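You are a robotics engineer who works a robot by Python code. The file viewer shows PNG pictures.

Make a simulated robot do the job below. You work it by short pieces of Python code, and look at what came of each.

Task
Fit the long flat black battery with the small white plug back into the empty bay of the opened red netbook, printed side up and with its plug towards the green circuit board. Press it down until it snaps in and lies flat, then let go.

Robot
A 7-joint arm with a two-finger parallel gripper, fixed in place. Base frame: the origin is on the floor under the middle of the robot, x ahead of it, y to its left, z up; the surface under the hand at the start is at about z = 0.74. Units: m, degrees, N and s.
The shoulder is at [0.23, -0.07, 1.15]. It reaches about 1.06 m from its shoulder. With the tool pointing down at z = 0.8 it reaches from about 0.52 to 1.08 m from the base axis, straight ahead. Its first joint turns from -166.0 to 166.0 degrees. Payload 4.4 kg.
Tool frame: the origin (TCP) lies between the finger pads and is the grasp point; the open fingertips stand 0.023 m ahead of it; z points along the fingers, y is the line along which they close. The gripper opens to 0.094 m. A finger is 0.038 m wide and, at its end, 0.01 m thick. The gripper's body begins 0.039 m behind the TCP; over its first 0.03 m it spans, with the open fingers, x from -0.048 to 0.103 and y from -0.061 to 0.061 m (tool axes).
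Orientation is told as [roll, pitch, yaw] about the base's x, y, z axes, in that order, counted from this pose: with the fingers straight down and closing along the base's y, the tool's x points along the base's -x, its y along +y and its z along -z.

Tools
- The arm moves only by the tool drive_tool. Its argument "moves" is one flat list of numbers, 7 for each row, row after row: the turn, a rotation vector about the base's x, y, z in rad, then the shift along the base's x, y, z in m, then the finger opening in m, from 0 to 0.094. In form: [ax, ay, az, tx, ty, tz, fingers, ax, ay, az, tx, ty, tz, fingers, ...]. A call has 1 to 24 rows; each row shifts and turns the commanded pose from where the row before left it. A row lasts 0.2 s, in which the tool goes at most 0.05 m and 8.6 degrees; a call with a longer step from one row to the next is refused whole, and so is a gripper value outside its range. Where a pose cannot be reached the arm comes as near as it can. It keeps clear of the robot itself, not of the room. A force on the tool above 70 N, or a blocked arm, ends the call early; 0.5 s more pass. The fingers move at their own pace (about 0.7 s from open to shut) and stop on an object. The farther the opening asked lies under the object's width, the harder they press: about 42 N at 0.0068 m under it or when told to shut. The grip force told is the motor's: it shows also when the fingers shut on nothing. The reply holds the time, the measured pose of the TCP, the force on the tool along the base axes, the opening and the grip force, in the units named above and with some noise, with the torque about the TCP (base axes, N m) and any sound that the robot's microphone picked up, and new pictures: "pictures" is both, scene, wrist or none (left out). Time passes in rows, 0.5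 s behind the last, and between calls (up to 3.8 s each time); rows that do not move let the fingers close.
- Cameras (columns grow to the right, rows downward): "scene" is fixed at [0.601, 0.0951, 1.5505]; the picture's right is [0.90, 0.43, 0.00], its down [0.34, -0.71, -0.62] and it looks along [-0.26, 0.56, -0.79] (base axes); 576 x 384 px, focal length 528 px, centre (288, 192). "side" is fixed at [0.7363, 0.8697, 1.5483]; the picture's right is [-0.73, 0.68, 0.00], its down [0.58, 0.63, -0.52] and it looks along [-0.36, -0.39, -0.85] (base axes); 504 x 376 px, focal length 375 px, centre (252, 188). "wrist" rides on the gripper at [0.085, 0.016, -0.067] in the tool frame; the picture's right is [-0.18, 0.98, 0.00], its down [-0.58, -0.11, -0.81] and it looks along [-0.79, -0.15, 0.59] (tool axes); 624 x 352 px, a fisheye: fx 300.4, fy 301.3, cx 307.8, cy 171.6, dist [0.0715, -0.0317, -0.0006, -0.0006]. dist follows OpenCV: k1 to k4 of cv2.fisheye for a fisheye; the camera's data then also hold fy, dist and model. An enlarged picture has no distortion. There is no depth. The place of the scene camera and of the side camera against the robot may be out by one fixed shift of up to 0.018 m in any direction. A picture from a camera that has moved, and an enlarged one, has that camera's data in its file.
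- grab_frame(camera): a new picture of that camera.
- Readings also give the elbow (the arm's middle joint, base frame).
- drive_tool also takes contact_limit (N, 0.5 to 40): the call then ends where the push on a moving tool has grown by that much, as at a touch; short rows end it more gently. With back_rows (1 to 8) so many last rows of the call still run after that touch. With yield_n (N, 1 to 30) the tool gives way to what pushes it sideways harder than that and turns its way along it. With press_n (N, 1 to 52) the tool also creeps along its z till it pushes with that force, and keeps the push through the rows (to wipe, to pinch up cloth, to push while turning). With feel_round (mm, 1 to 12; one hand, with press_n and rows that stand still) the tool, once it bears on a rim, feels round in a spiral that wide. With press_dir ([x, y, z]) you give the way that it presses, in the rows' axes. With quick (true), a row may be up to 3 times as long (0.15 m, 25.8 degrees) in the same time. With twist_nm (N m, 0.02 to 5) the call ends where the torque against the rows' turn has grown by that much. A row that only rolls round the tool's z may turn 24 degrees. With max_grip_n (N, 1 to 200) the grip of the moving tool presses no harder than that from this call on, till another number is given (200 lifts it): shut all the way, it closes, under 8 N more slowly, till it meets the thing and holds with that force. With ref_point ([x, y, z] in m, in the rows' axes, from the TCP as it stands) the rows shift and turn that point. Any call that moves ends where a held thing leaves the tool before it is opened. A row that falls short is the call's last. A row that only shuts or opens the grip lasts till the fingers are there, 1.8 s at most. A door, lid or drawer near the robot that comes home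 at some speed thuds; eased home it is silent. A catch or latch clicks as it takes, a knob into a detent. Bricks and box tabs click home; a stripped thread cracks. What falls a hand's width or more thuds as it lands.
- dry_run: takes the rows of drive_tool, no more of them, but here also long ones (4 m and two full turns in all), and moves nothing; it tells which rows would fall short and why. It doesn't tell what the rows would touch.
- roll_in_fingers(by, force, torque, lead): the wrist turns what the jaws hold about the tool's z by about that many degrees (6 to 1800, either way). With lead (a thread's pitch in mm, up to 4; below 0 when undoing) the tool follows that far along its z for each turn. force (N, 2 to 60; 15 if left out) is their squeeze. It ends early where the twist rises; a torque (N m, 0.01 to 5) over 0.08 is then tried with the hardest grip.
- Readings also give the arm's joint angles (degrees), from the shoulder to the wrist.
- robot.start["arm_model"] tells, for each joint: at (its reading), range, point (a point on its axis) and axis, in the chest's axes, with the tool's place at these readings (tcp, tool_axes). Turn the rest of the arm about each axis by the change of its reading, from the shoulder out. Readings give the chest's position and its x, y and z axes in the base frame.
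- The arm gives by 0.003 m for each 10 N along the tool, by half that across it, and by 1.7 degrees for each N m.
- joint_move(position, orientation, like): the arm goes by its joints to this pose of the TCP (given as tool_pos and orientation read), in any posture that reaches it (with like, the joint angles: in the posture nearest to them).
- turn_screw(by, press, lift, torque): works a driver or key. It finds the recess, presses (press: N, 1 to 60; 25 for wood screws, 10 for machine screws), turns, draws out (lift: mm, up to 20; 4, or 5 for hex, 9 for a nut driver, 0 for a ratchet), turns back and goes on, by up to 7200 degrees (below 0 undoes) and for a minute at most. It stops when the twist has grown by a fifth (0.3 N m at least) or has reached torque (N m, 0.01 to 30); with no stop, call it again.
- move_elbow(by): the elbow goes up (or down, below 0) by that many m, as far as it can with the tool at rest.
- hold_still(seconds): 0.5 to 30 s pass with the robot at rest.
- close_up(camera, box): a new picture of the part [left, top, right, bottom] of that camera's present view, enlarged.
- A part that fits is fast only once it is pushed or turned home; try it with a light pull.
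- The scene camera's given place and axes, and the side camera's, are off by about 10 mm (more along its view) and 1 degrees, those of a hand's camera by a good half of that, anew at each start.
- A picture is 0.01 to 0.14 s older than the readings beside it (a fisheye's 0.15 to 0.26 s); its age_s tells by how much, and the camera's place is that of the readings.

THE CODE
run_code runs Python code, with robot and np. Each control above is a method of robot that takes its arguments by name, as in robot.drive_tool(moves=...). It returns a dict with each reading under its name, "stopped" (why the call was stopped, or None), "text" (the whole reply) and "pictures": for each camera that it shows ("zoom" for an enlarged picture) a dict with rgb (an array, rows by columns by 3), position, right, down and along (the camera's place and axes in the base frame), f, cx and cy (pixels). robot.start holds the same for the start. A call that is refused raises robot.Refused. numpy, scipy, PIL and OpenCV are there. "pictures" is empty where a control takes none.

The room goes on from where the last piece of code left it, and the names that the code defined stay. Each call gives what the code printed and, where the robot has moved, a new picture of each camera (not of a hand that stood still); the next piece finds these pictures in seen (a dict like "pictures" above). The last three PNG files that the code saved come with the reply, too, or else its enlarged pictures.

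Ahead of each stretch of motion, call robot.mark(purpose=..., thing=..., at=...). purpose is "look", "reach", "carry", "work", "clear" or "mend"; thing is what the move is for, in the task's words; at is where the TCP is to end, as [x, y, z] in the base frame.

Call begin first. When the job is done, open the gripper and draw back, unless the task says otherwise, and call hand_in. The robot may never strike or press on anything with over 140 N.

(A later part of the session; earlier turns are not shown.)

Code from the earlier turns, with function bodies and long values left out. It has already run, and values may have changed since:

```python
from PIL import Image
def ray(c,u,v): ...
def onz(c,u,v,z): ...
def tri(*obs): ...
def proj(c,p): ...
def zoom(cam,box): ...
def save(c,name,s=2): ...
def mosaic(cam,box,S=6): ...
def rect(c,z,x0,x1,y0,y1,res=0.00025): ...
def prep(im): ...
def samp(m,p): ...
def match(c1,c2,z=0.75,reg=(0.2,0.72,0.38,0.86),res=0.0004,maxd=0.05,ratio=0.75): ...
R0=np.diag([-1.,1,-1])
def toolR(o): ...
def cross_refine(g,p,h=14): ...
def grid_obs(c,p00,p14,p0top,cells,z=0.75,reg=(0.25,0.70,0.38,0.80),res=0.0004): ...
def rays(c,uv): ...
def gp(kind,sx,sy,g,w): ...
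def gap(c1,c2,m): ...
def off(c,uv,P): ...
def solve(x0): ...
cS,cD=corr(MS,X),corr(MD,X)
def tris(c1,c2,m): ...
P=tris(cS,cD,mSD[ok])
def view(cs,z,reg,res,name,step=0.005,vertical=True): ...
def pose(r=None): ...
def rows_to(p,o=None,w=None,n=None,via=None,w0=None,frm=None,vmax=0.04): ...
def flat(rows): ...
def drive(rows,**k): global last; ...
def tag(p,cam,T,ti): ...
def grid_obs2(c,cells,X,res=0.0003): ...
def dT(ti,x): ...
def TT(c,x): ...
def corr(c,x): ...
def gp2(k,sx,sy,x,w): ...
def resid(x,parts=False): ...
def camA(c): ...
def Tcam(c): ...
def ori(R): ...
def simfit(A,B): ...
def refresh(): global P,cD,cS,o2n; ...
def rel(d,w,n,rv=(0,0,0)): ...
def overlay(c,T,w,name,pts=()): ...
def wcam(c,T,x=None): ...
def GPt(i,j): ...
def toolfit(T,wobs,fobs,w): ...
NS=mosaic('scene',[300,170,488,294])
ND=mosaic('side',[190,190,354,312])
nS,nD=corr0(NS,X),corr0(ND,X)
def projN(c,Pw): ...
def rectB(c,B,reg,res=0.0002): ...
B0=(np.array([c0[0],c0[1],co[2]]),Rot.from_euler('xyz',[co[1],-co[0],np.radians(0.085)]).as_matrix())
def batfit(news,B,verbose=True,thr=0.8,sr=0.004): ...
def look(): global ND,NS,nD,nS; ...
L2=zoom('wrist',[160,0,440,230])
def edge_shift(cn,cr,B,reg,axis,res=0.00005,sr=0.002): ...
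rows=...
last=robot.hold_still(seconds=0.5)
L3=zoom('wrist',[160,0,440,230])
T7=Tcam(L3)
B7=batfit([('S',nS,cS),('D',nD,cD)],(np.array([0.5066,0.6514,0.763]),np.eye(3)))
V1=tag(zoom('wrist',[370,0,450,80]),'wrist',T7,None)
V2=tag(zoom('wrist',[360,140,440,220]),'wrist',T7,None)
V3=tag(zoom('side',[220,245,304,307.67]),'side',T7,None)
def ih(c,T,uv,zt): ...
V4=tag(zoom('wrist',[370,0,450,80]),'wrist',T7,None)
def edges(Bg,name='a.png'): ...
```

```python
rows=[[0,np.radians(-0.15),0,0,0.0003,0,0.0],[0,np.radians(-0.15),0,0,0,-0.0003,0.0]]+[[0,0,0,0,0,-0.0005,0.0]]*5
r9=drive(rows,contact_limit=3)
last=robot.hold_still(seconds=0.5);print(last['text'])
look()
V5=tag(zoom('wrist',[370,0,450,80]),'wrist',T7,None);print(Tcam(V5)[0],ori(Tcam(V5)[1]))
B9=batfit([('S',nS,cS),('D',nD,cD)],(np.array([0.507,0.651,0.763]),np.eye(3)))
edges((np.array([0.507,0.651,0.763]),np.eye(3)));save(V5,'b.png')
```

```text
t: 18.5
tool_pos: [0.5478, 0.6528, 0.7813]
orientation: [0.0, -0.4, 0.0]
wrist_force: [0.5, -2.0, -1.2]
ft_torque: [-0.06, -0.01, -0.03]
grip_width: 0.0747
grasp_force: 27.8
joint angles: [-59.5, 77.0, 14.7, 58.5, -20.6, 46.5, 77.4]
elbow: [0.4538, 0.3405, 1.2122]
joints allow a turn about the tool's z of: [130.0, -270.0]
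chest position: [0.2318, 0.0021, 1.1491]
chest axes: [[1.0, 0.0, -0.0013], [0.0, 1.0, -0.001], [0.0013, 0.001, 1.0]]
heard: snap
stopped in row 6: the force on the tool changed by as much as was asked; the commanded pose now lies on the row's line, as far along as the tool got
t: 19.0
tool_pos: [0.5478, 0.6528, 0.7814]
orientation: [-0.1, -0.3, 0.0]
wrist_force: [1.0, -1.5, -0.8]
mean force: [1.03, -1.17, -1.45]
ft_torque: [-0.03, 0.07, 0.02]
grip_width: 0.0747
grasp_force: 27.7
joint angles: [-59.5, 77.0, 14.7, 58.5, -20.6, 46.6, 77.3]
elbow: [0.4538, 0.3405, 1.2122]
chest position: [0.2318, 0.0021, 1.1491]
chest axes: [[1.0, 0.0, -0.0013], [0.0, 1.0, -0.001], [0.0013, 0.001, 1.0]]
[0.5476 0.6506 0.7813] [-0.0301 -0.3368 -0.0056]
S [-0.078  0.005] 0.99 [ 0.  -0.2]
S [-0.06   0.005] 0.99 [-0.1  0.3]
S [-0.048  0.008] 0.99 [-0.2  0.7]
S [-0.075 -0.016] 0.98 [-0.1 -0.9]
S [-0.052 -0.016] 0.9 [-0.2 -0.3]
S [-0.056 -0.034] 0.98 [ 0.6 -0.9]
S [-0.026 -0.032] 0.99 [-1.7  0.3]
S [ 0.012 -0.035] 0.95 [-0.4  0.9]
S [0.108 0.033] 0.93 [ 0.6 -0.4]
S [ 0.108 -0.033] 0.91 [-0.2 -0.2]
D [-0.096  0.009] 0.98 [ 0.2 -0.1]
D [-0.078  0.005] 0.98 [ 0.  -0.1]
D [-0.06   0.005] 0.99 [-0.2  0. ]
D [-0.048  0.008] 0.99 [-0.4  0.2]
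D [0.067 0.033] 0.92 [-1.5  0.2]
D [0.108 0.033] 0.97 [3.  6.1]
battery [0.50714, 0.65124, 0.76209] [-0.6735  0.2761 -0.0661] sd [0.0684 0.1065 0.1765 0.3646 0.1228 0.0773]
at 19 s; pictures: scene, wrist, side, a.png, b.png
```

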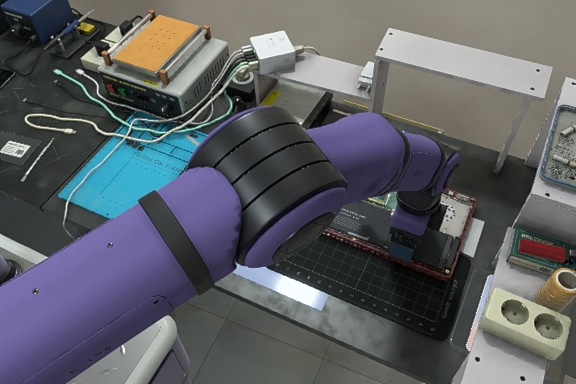

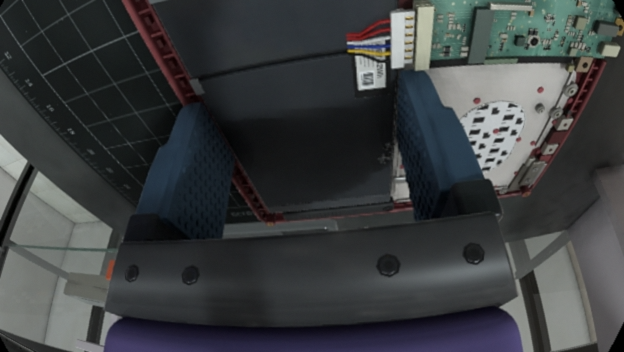

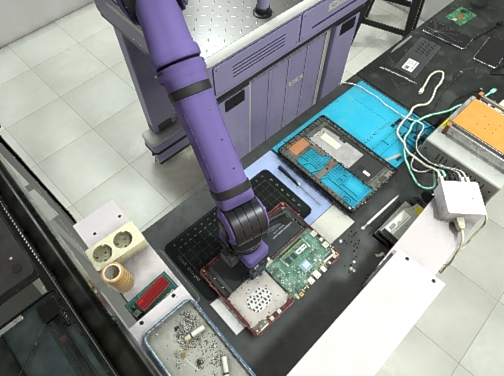

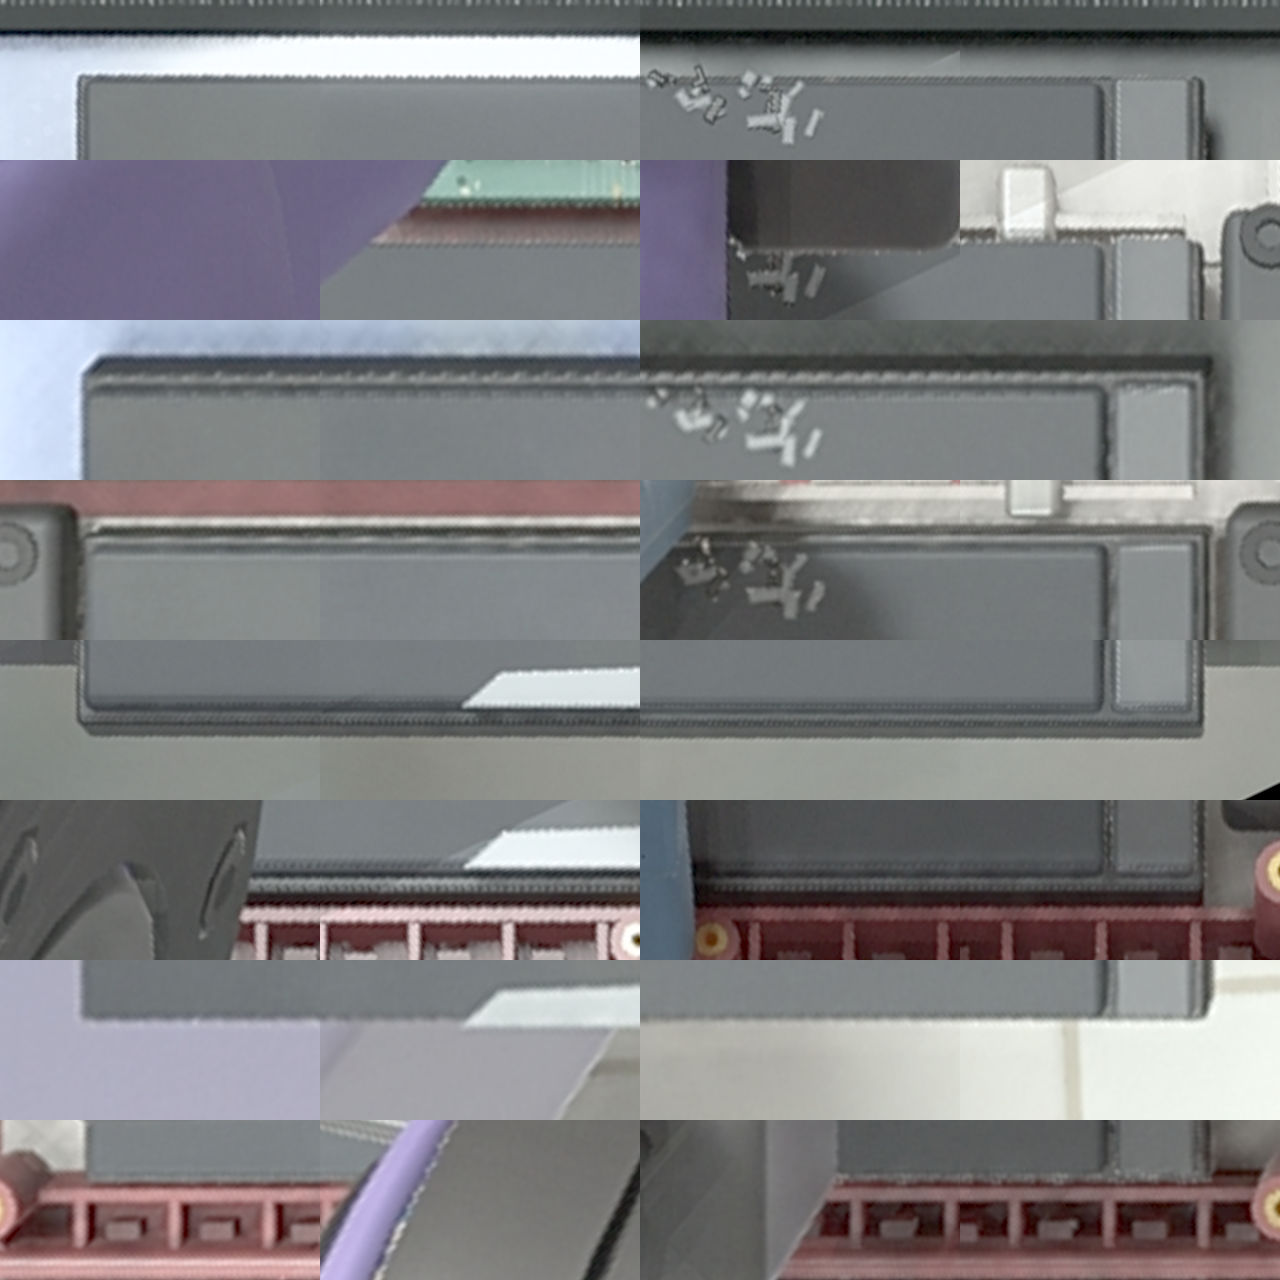

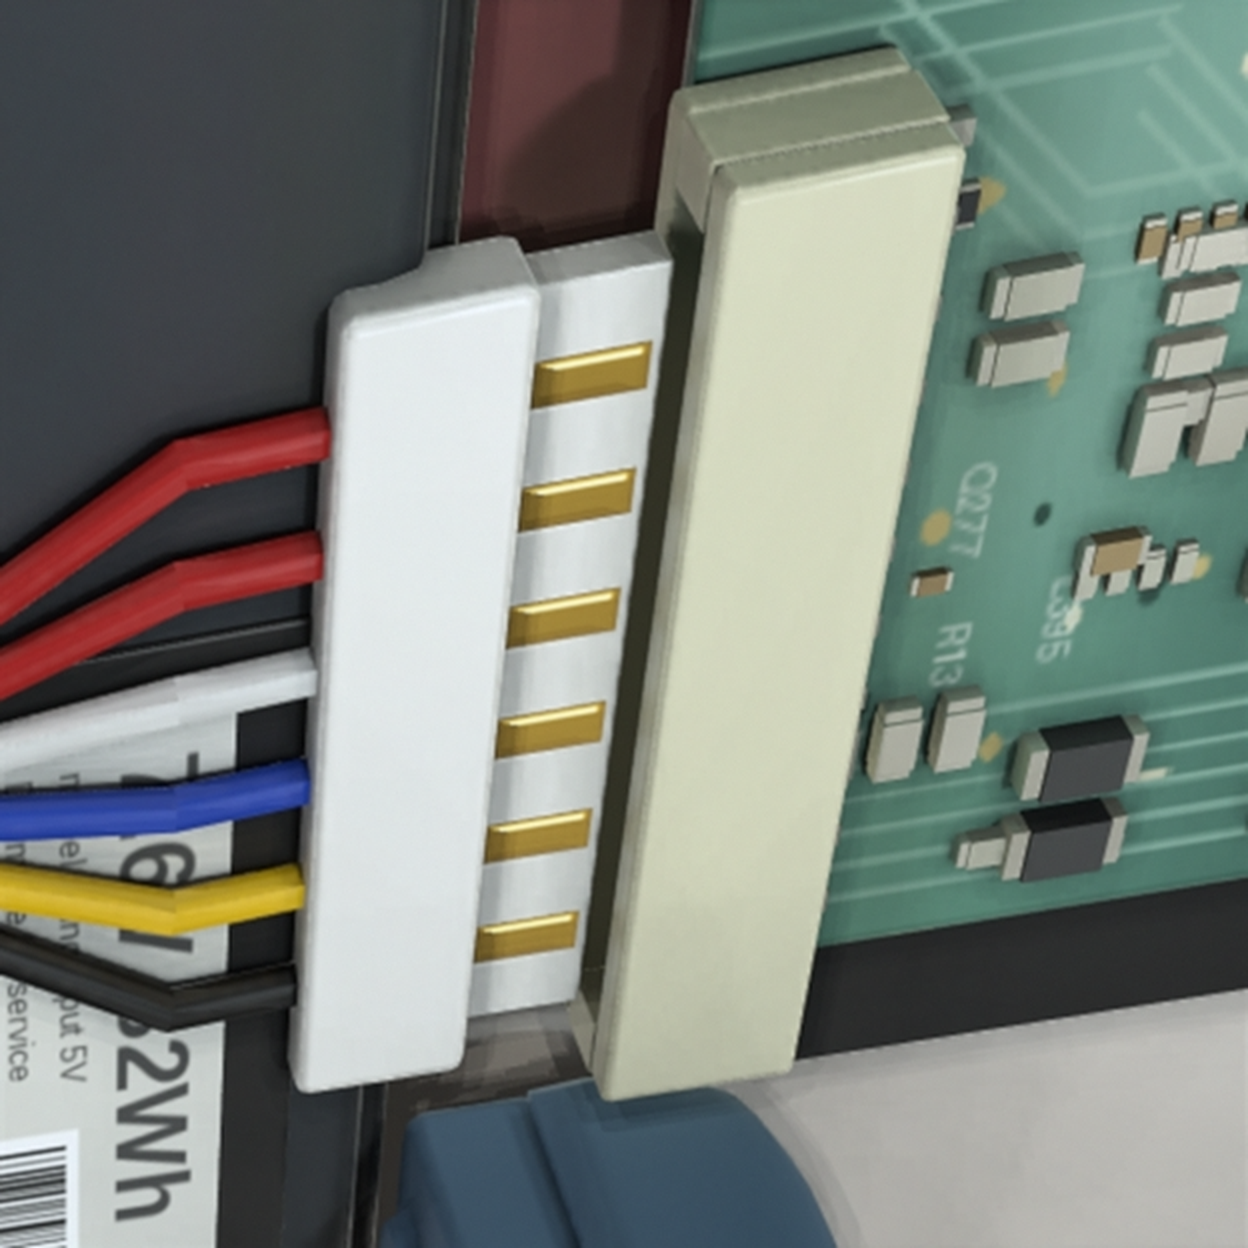

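```python
robot.mark(purpose='work',thing='long flat black battery',at=[0.5478,0.652,0.783])
r10=drive([[0,0,0,0,0,0.0006,0.0]]*2+[[0,0,0,0,0,0,0.0]]*3)
V6=tag(zoom('wrist',[370,0,450,80]),'wrist',T7,None)
Image.fromarray(np.concatenate([V5['rgb'],V6['rgb']],1)).save('a.png')
```

```text
t: 20.0
tool_pos: [0.5478, 0.653, 0.7817]
orientation: [0.1, -0.4, 0.0]
wrist_force: [0.7, -1.8, -2.9]
mean force: [1.14, -1.02, -3.71]
ft_torque: [0.06, 0.0, 0.03]
grip_width: 0.0747
grasp_force: 27.6
joint angles: [-59.5, 76.9, 14.7, 58.7, -20.6, 46.3, 77.3]
elbow: [0.4549, 0.3331, 1.2172]
joints allow a turn about the tool's z of: [130.0, -270.0]
chest position: [0.2318, 0.0022, 1.1491]
chest axes: [[1.0, 0.0, -0.0013], [0.0, 1.0, -0.0011], [0.0013, 0.0011, 1.0]]
at 20 s; pictures: scene, wrist, side, a.png
```

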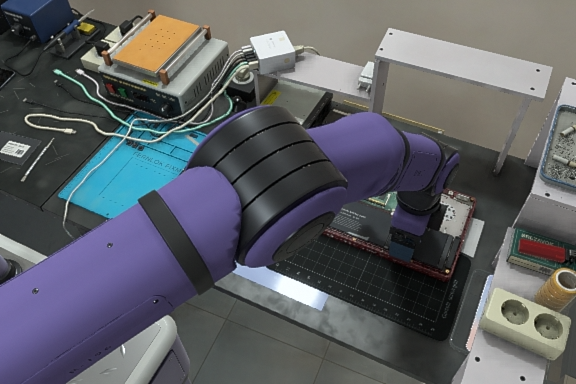

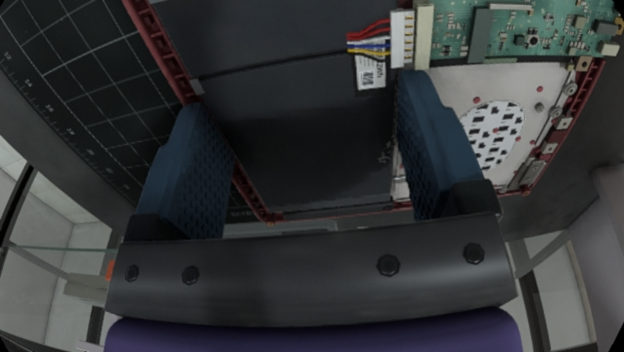

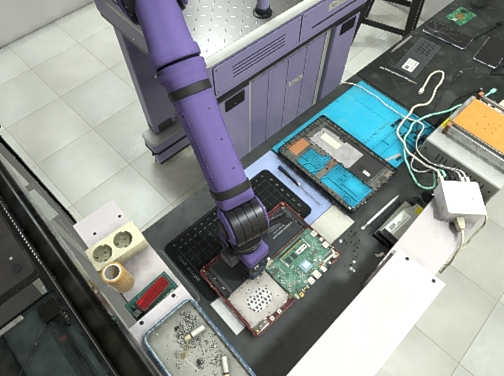

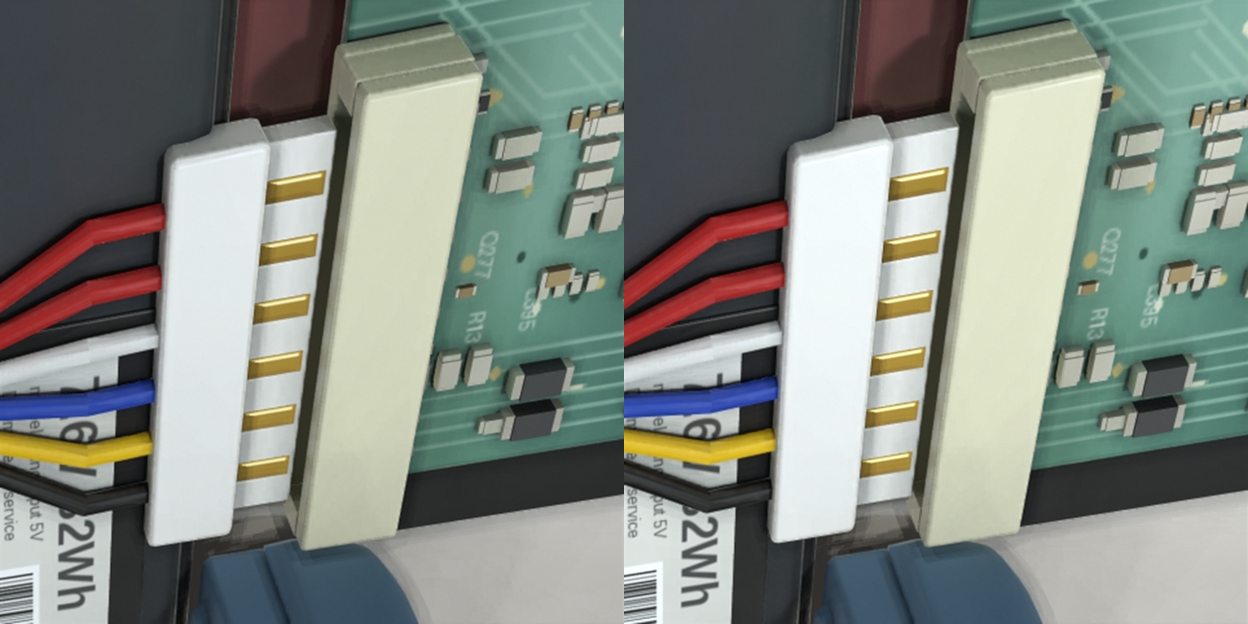

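```python
robot.mark(purpose='clear',thing='long flat black battery',at=[0.36,0.53,0.97])
rows=[[0,0,0,0,0,0,0.0795]]*2+[[0,0,0,0,0,0.003,0.0795],[0,0,0,0,0,0.010,0.0795]]
p0=np.array([0.5478,0.652,0.7955])
rr=rows_to([0.36,0.53,0.97],[0,0,0],0.094,n=11,via=[[0.545,0.65,0.93]],frm=(p0,np.array([0,-0.4,0])))
# keep the rise flowing: even out the first rows
d=np.array([r[3:6] for r in rr]);m=(d[0]+d[1])/2;rr[0][3:6]=list(m*0.9);rr[1][3:6]=list(m*1.1)
print(np.linalg.norm([r[3:6] for r in rr],axis=1))
r11=drive(rows+rr)
look()
B11=batfit([('S',nS,cS),('D',nD,cD)],(np.array([0.507,0.6512,0.762]),np.eye(3)))
view([nS,nD],B11[0][2],(0.37,0.645,0.595,0.715),0.00022,'a.png')
edges((np.array([0.507,0.651,0.762]),np.eye(3)),'b.png')
```

```text
[0.0121 0.0148 0.0294 0.0364 0.0406 0.042  0.0406 0.0365 0.0295 0.0197
 0.0072]
t: 23.7
tool_pos: [0.3577, 0.5309, 0.9714]
orientation: [0.1, -0.3, 0.0]
wrist_force: [-0.7, -0.3, -0.2]
ft_torque: [0.02, -0.01, 0.03]
grip_width: 0.0943
grasp_force: 0.0
joint angles: [-67.3, 43.2, 14.7, 103.4, -18.1, 35.5, 93.0]
elbow: [0.3562, 0.2572, 1.4623]
joints allow a turn about the tool's z of: [110.0, -300.0]
chest position: [0.2315, 0.0018, 1.1492]
chest axes: [[1.0, 0.0, -0.001], [0.0, 1.0, -0.0008], [0.001, 0.0008, 1.0]]
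S [-0.096  0.009] 0.99 [-0.1 -0.2]
S [-0.078  0.005] 0.99 [-0.1 -0.2]
S [-0.06   0.005] 0.99 [-0.1 -0.1]
S [-0.048  0.008] 1.0 [-0.1 -0.1]
S [-0.075 -0.016] 0.98 [-0.1 -0. ]
S [-0.052 -0.016] 0.98 [-0.1  0. ]
S [-0.056 -0.034] 0.99 [0.7 0.2]
S [-0.026 -0.032] 1.0 [-0.3  0.3]
S [ 0.012 -0.035] 0.98 [-0.1  0.3]
S [0.067 0.033] 0.92 [-0.2  0.3]
S [0.108 0.033] 0.93 [ 2.3 -6. ]
S [ 0.108 -0.033] 0.98 [ 0.4 -0.4]
S [0.02  0.028] 0.98 [0.1 0.3]
D [-0.096  0.009] 0.99 [ 0.1 -0.1]
D [-0.078  0.005] 0.99 [0.1 0. ]
D [-0.06   0.005] 0.99 [0.1 0. ]
D [-0.048  0.008] 0.99 [0.1 0. ]
D [-0.075 -0.016] 0.95 [0.1 0.1]
D [-0.052 -0.016] 0.95 [-0.   0.1]
D [-0.056 -0.034] 0.98 [ 0.2 -0.8]
D [-0.026 -0.032] 1.0 [-0.2 -0.1]
D [ 0.012 -0.035] 0.94 [0.1 0.2]
D [0.067 0.033] 0.98 [-0.1 -0. ]
D [0.02  0.028] 0.99 [-0.1  0. ]
battery [0.50708, 0.6516, 0.76231] [ 0.0825 -0.0043  0.1068] sd [0.0461 0.0533 0.1106 0.2211 0.0962 0.0463]
at 24 s; pictures: scene, wrist, side, a.png, b.png
```

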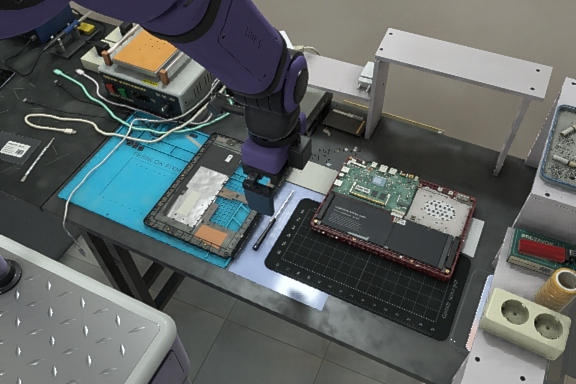

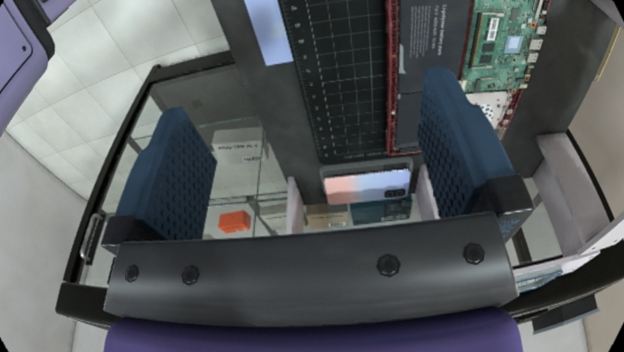

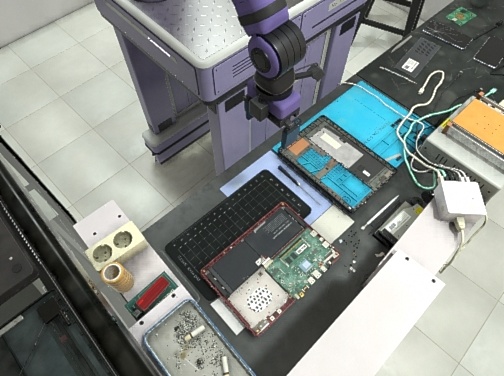

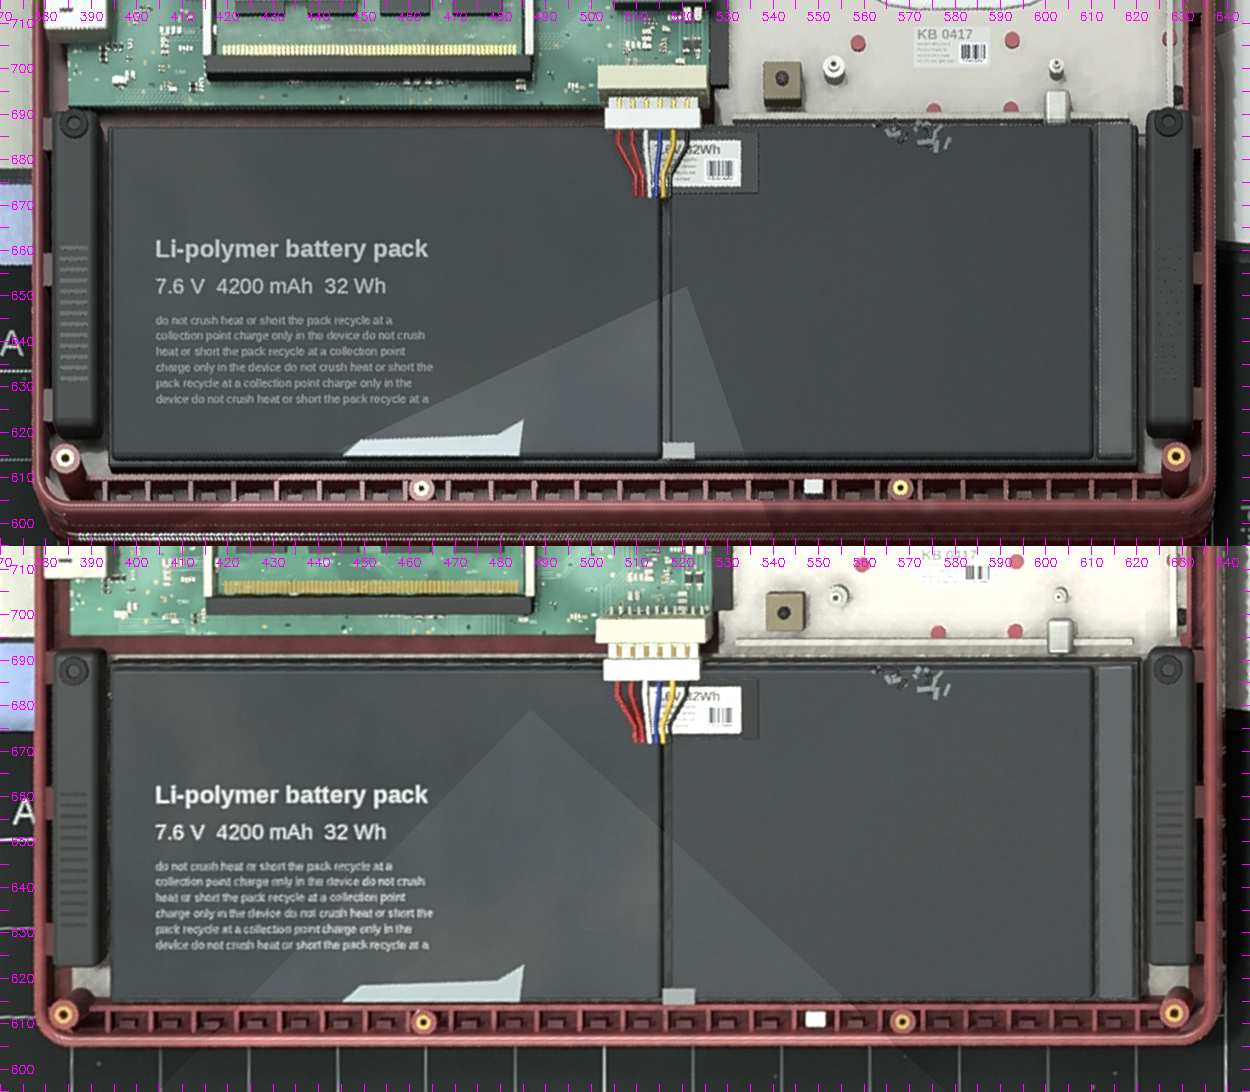

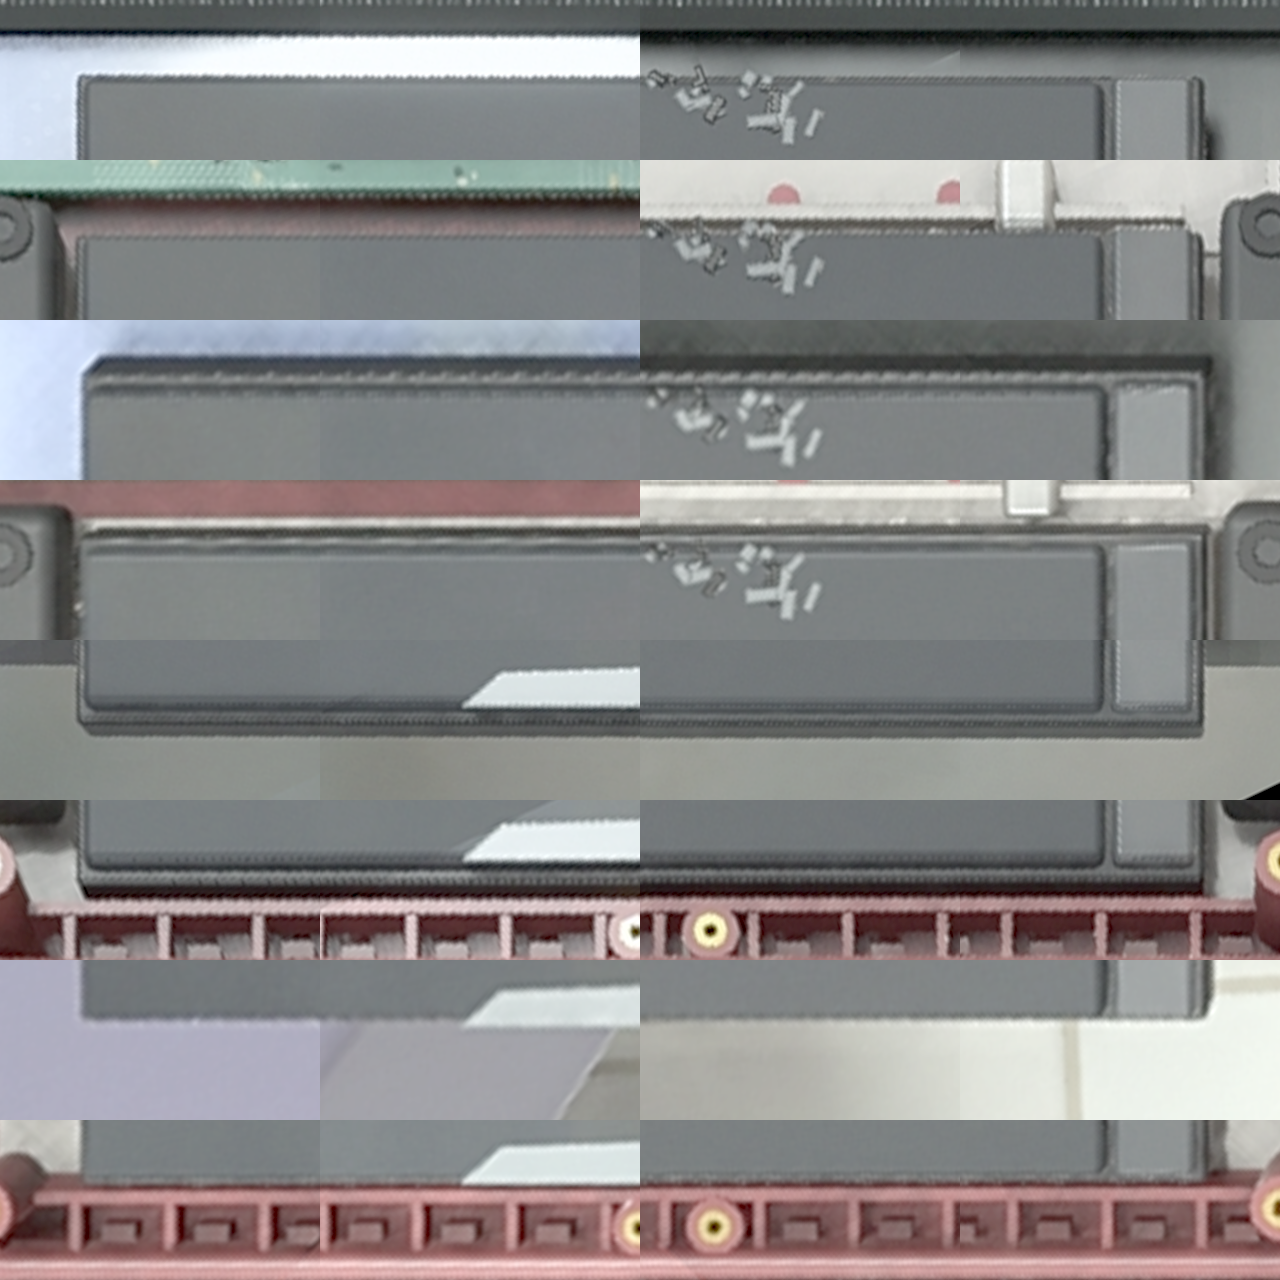

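```python
m=match(dict(NS),dict(ND),z=0.757,reg=(0.37,0.645,0.60,0.79),res=0.00025,maxd=0.05)
m=m[abs(gap(nS,nD,m))<0.0004];Q=tris(nS,nD,m)
for n,Pq in (('before',P),('after',Q)):
    k=(Pq[:,0]>0.55)&(Pq[:,0]<0.62)&(Pq[:,1]>0.705)&(Pq[:,1]<0.765)&(abs(Pq[:,2]-0.757)<0.003);print(n,'keyboard plate z',np.median(Pq[k,2]),k.sum())
mm=match(cD,nD,z=0.7586,reg=(0.38,0.64,0.70,0.78),res=0.00025,maxd=0.01);print('netbook shift mm',np.median(mm[:,6:8]-mm[:,4:6],0)*0.25,len(mm))
print('table z',o2n([0.48,0.4335,0.7399])[2],'battery top there',B0[0][2]-0.0195*0.0226)
f1=zoom('scene',[300,150,492,278])
save(f1,'a.png')
a0=robot.start['pictures']['side']['rgb'];a1=robot.grab_frame(camera='side')['pictures']['side']['rgb']
Image.fromarray(np.concatenate([a0,a1],1)).save('b.png')
```

```text
before keyboard plate z 0.7565504740491593 41
after keyboard plate z 0.7565630736893979 56
netbook shift mm [-0.1935 -0.1468] 1102
table z 0.7415787764453335 battery top there 0.7479660196533024
at 24 s; pictures: a.png, b.png
```

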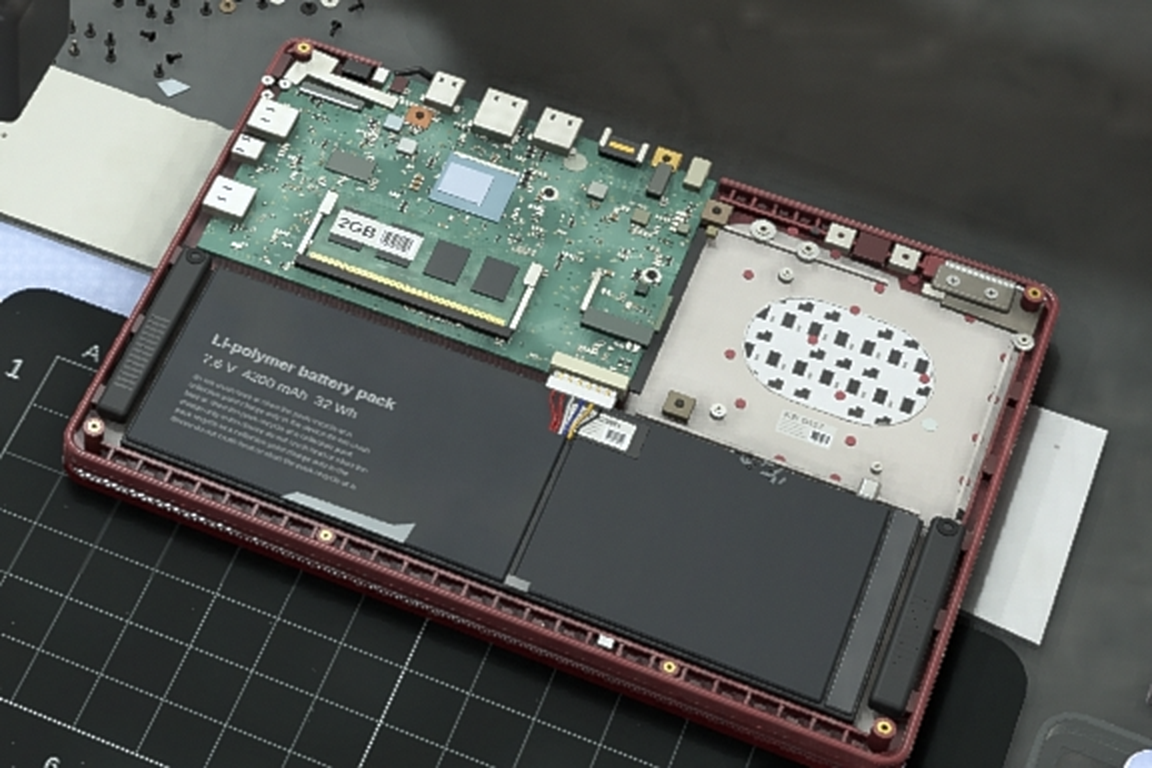

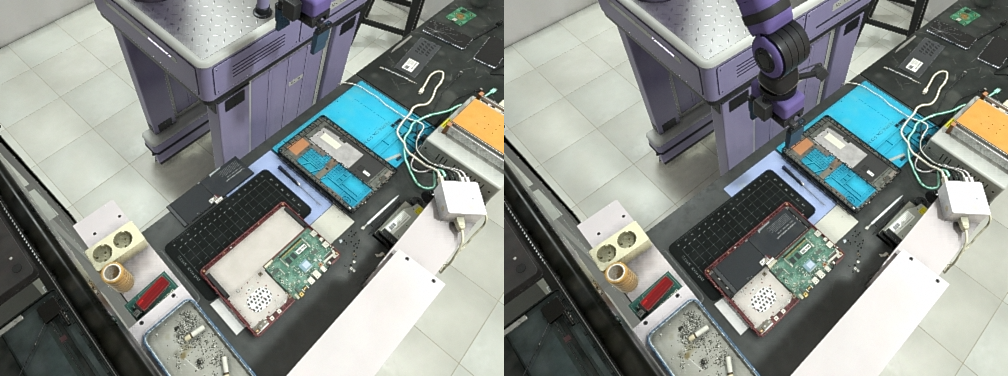

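Request:
hand_in()

```text
Handed in.
```

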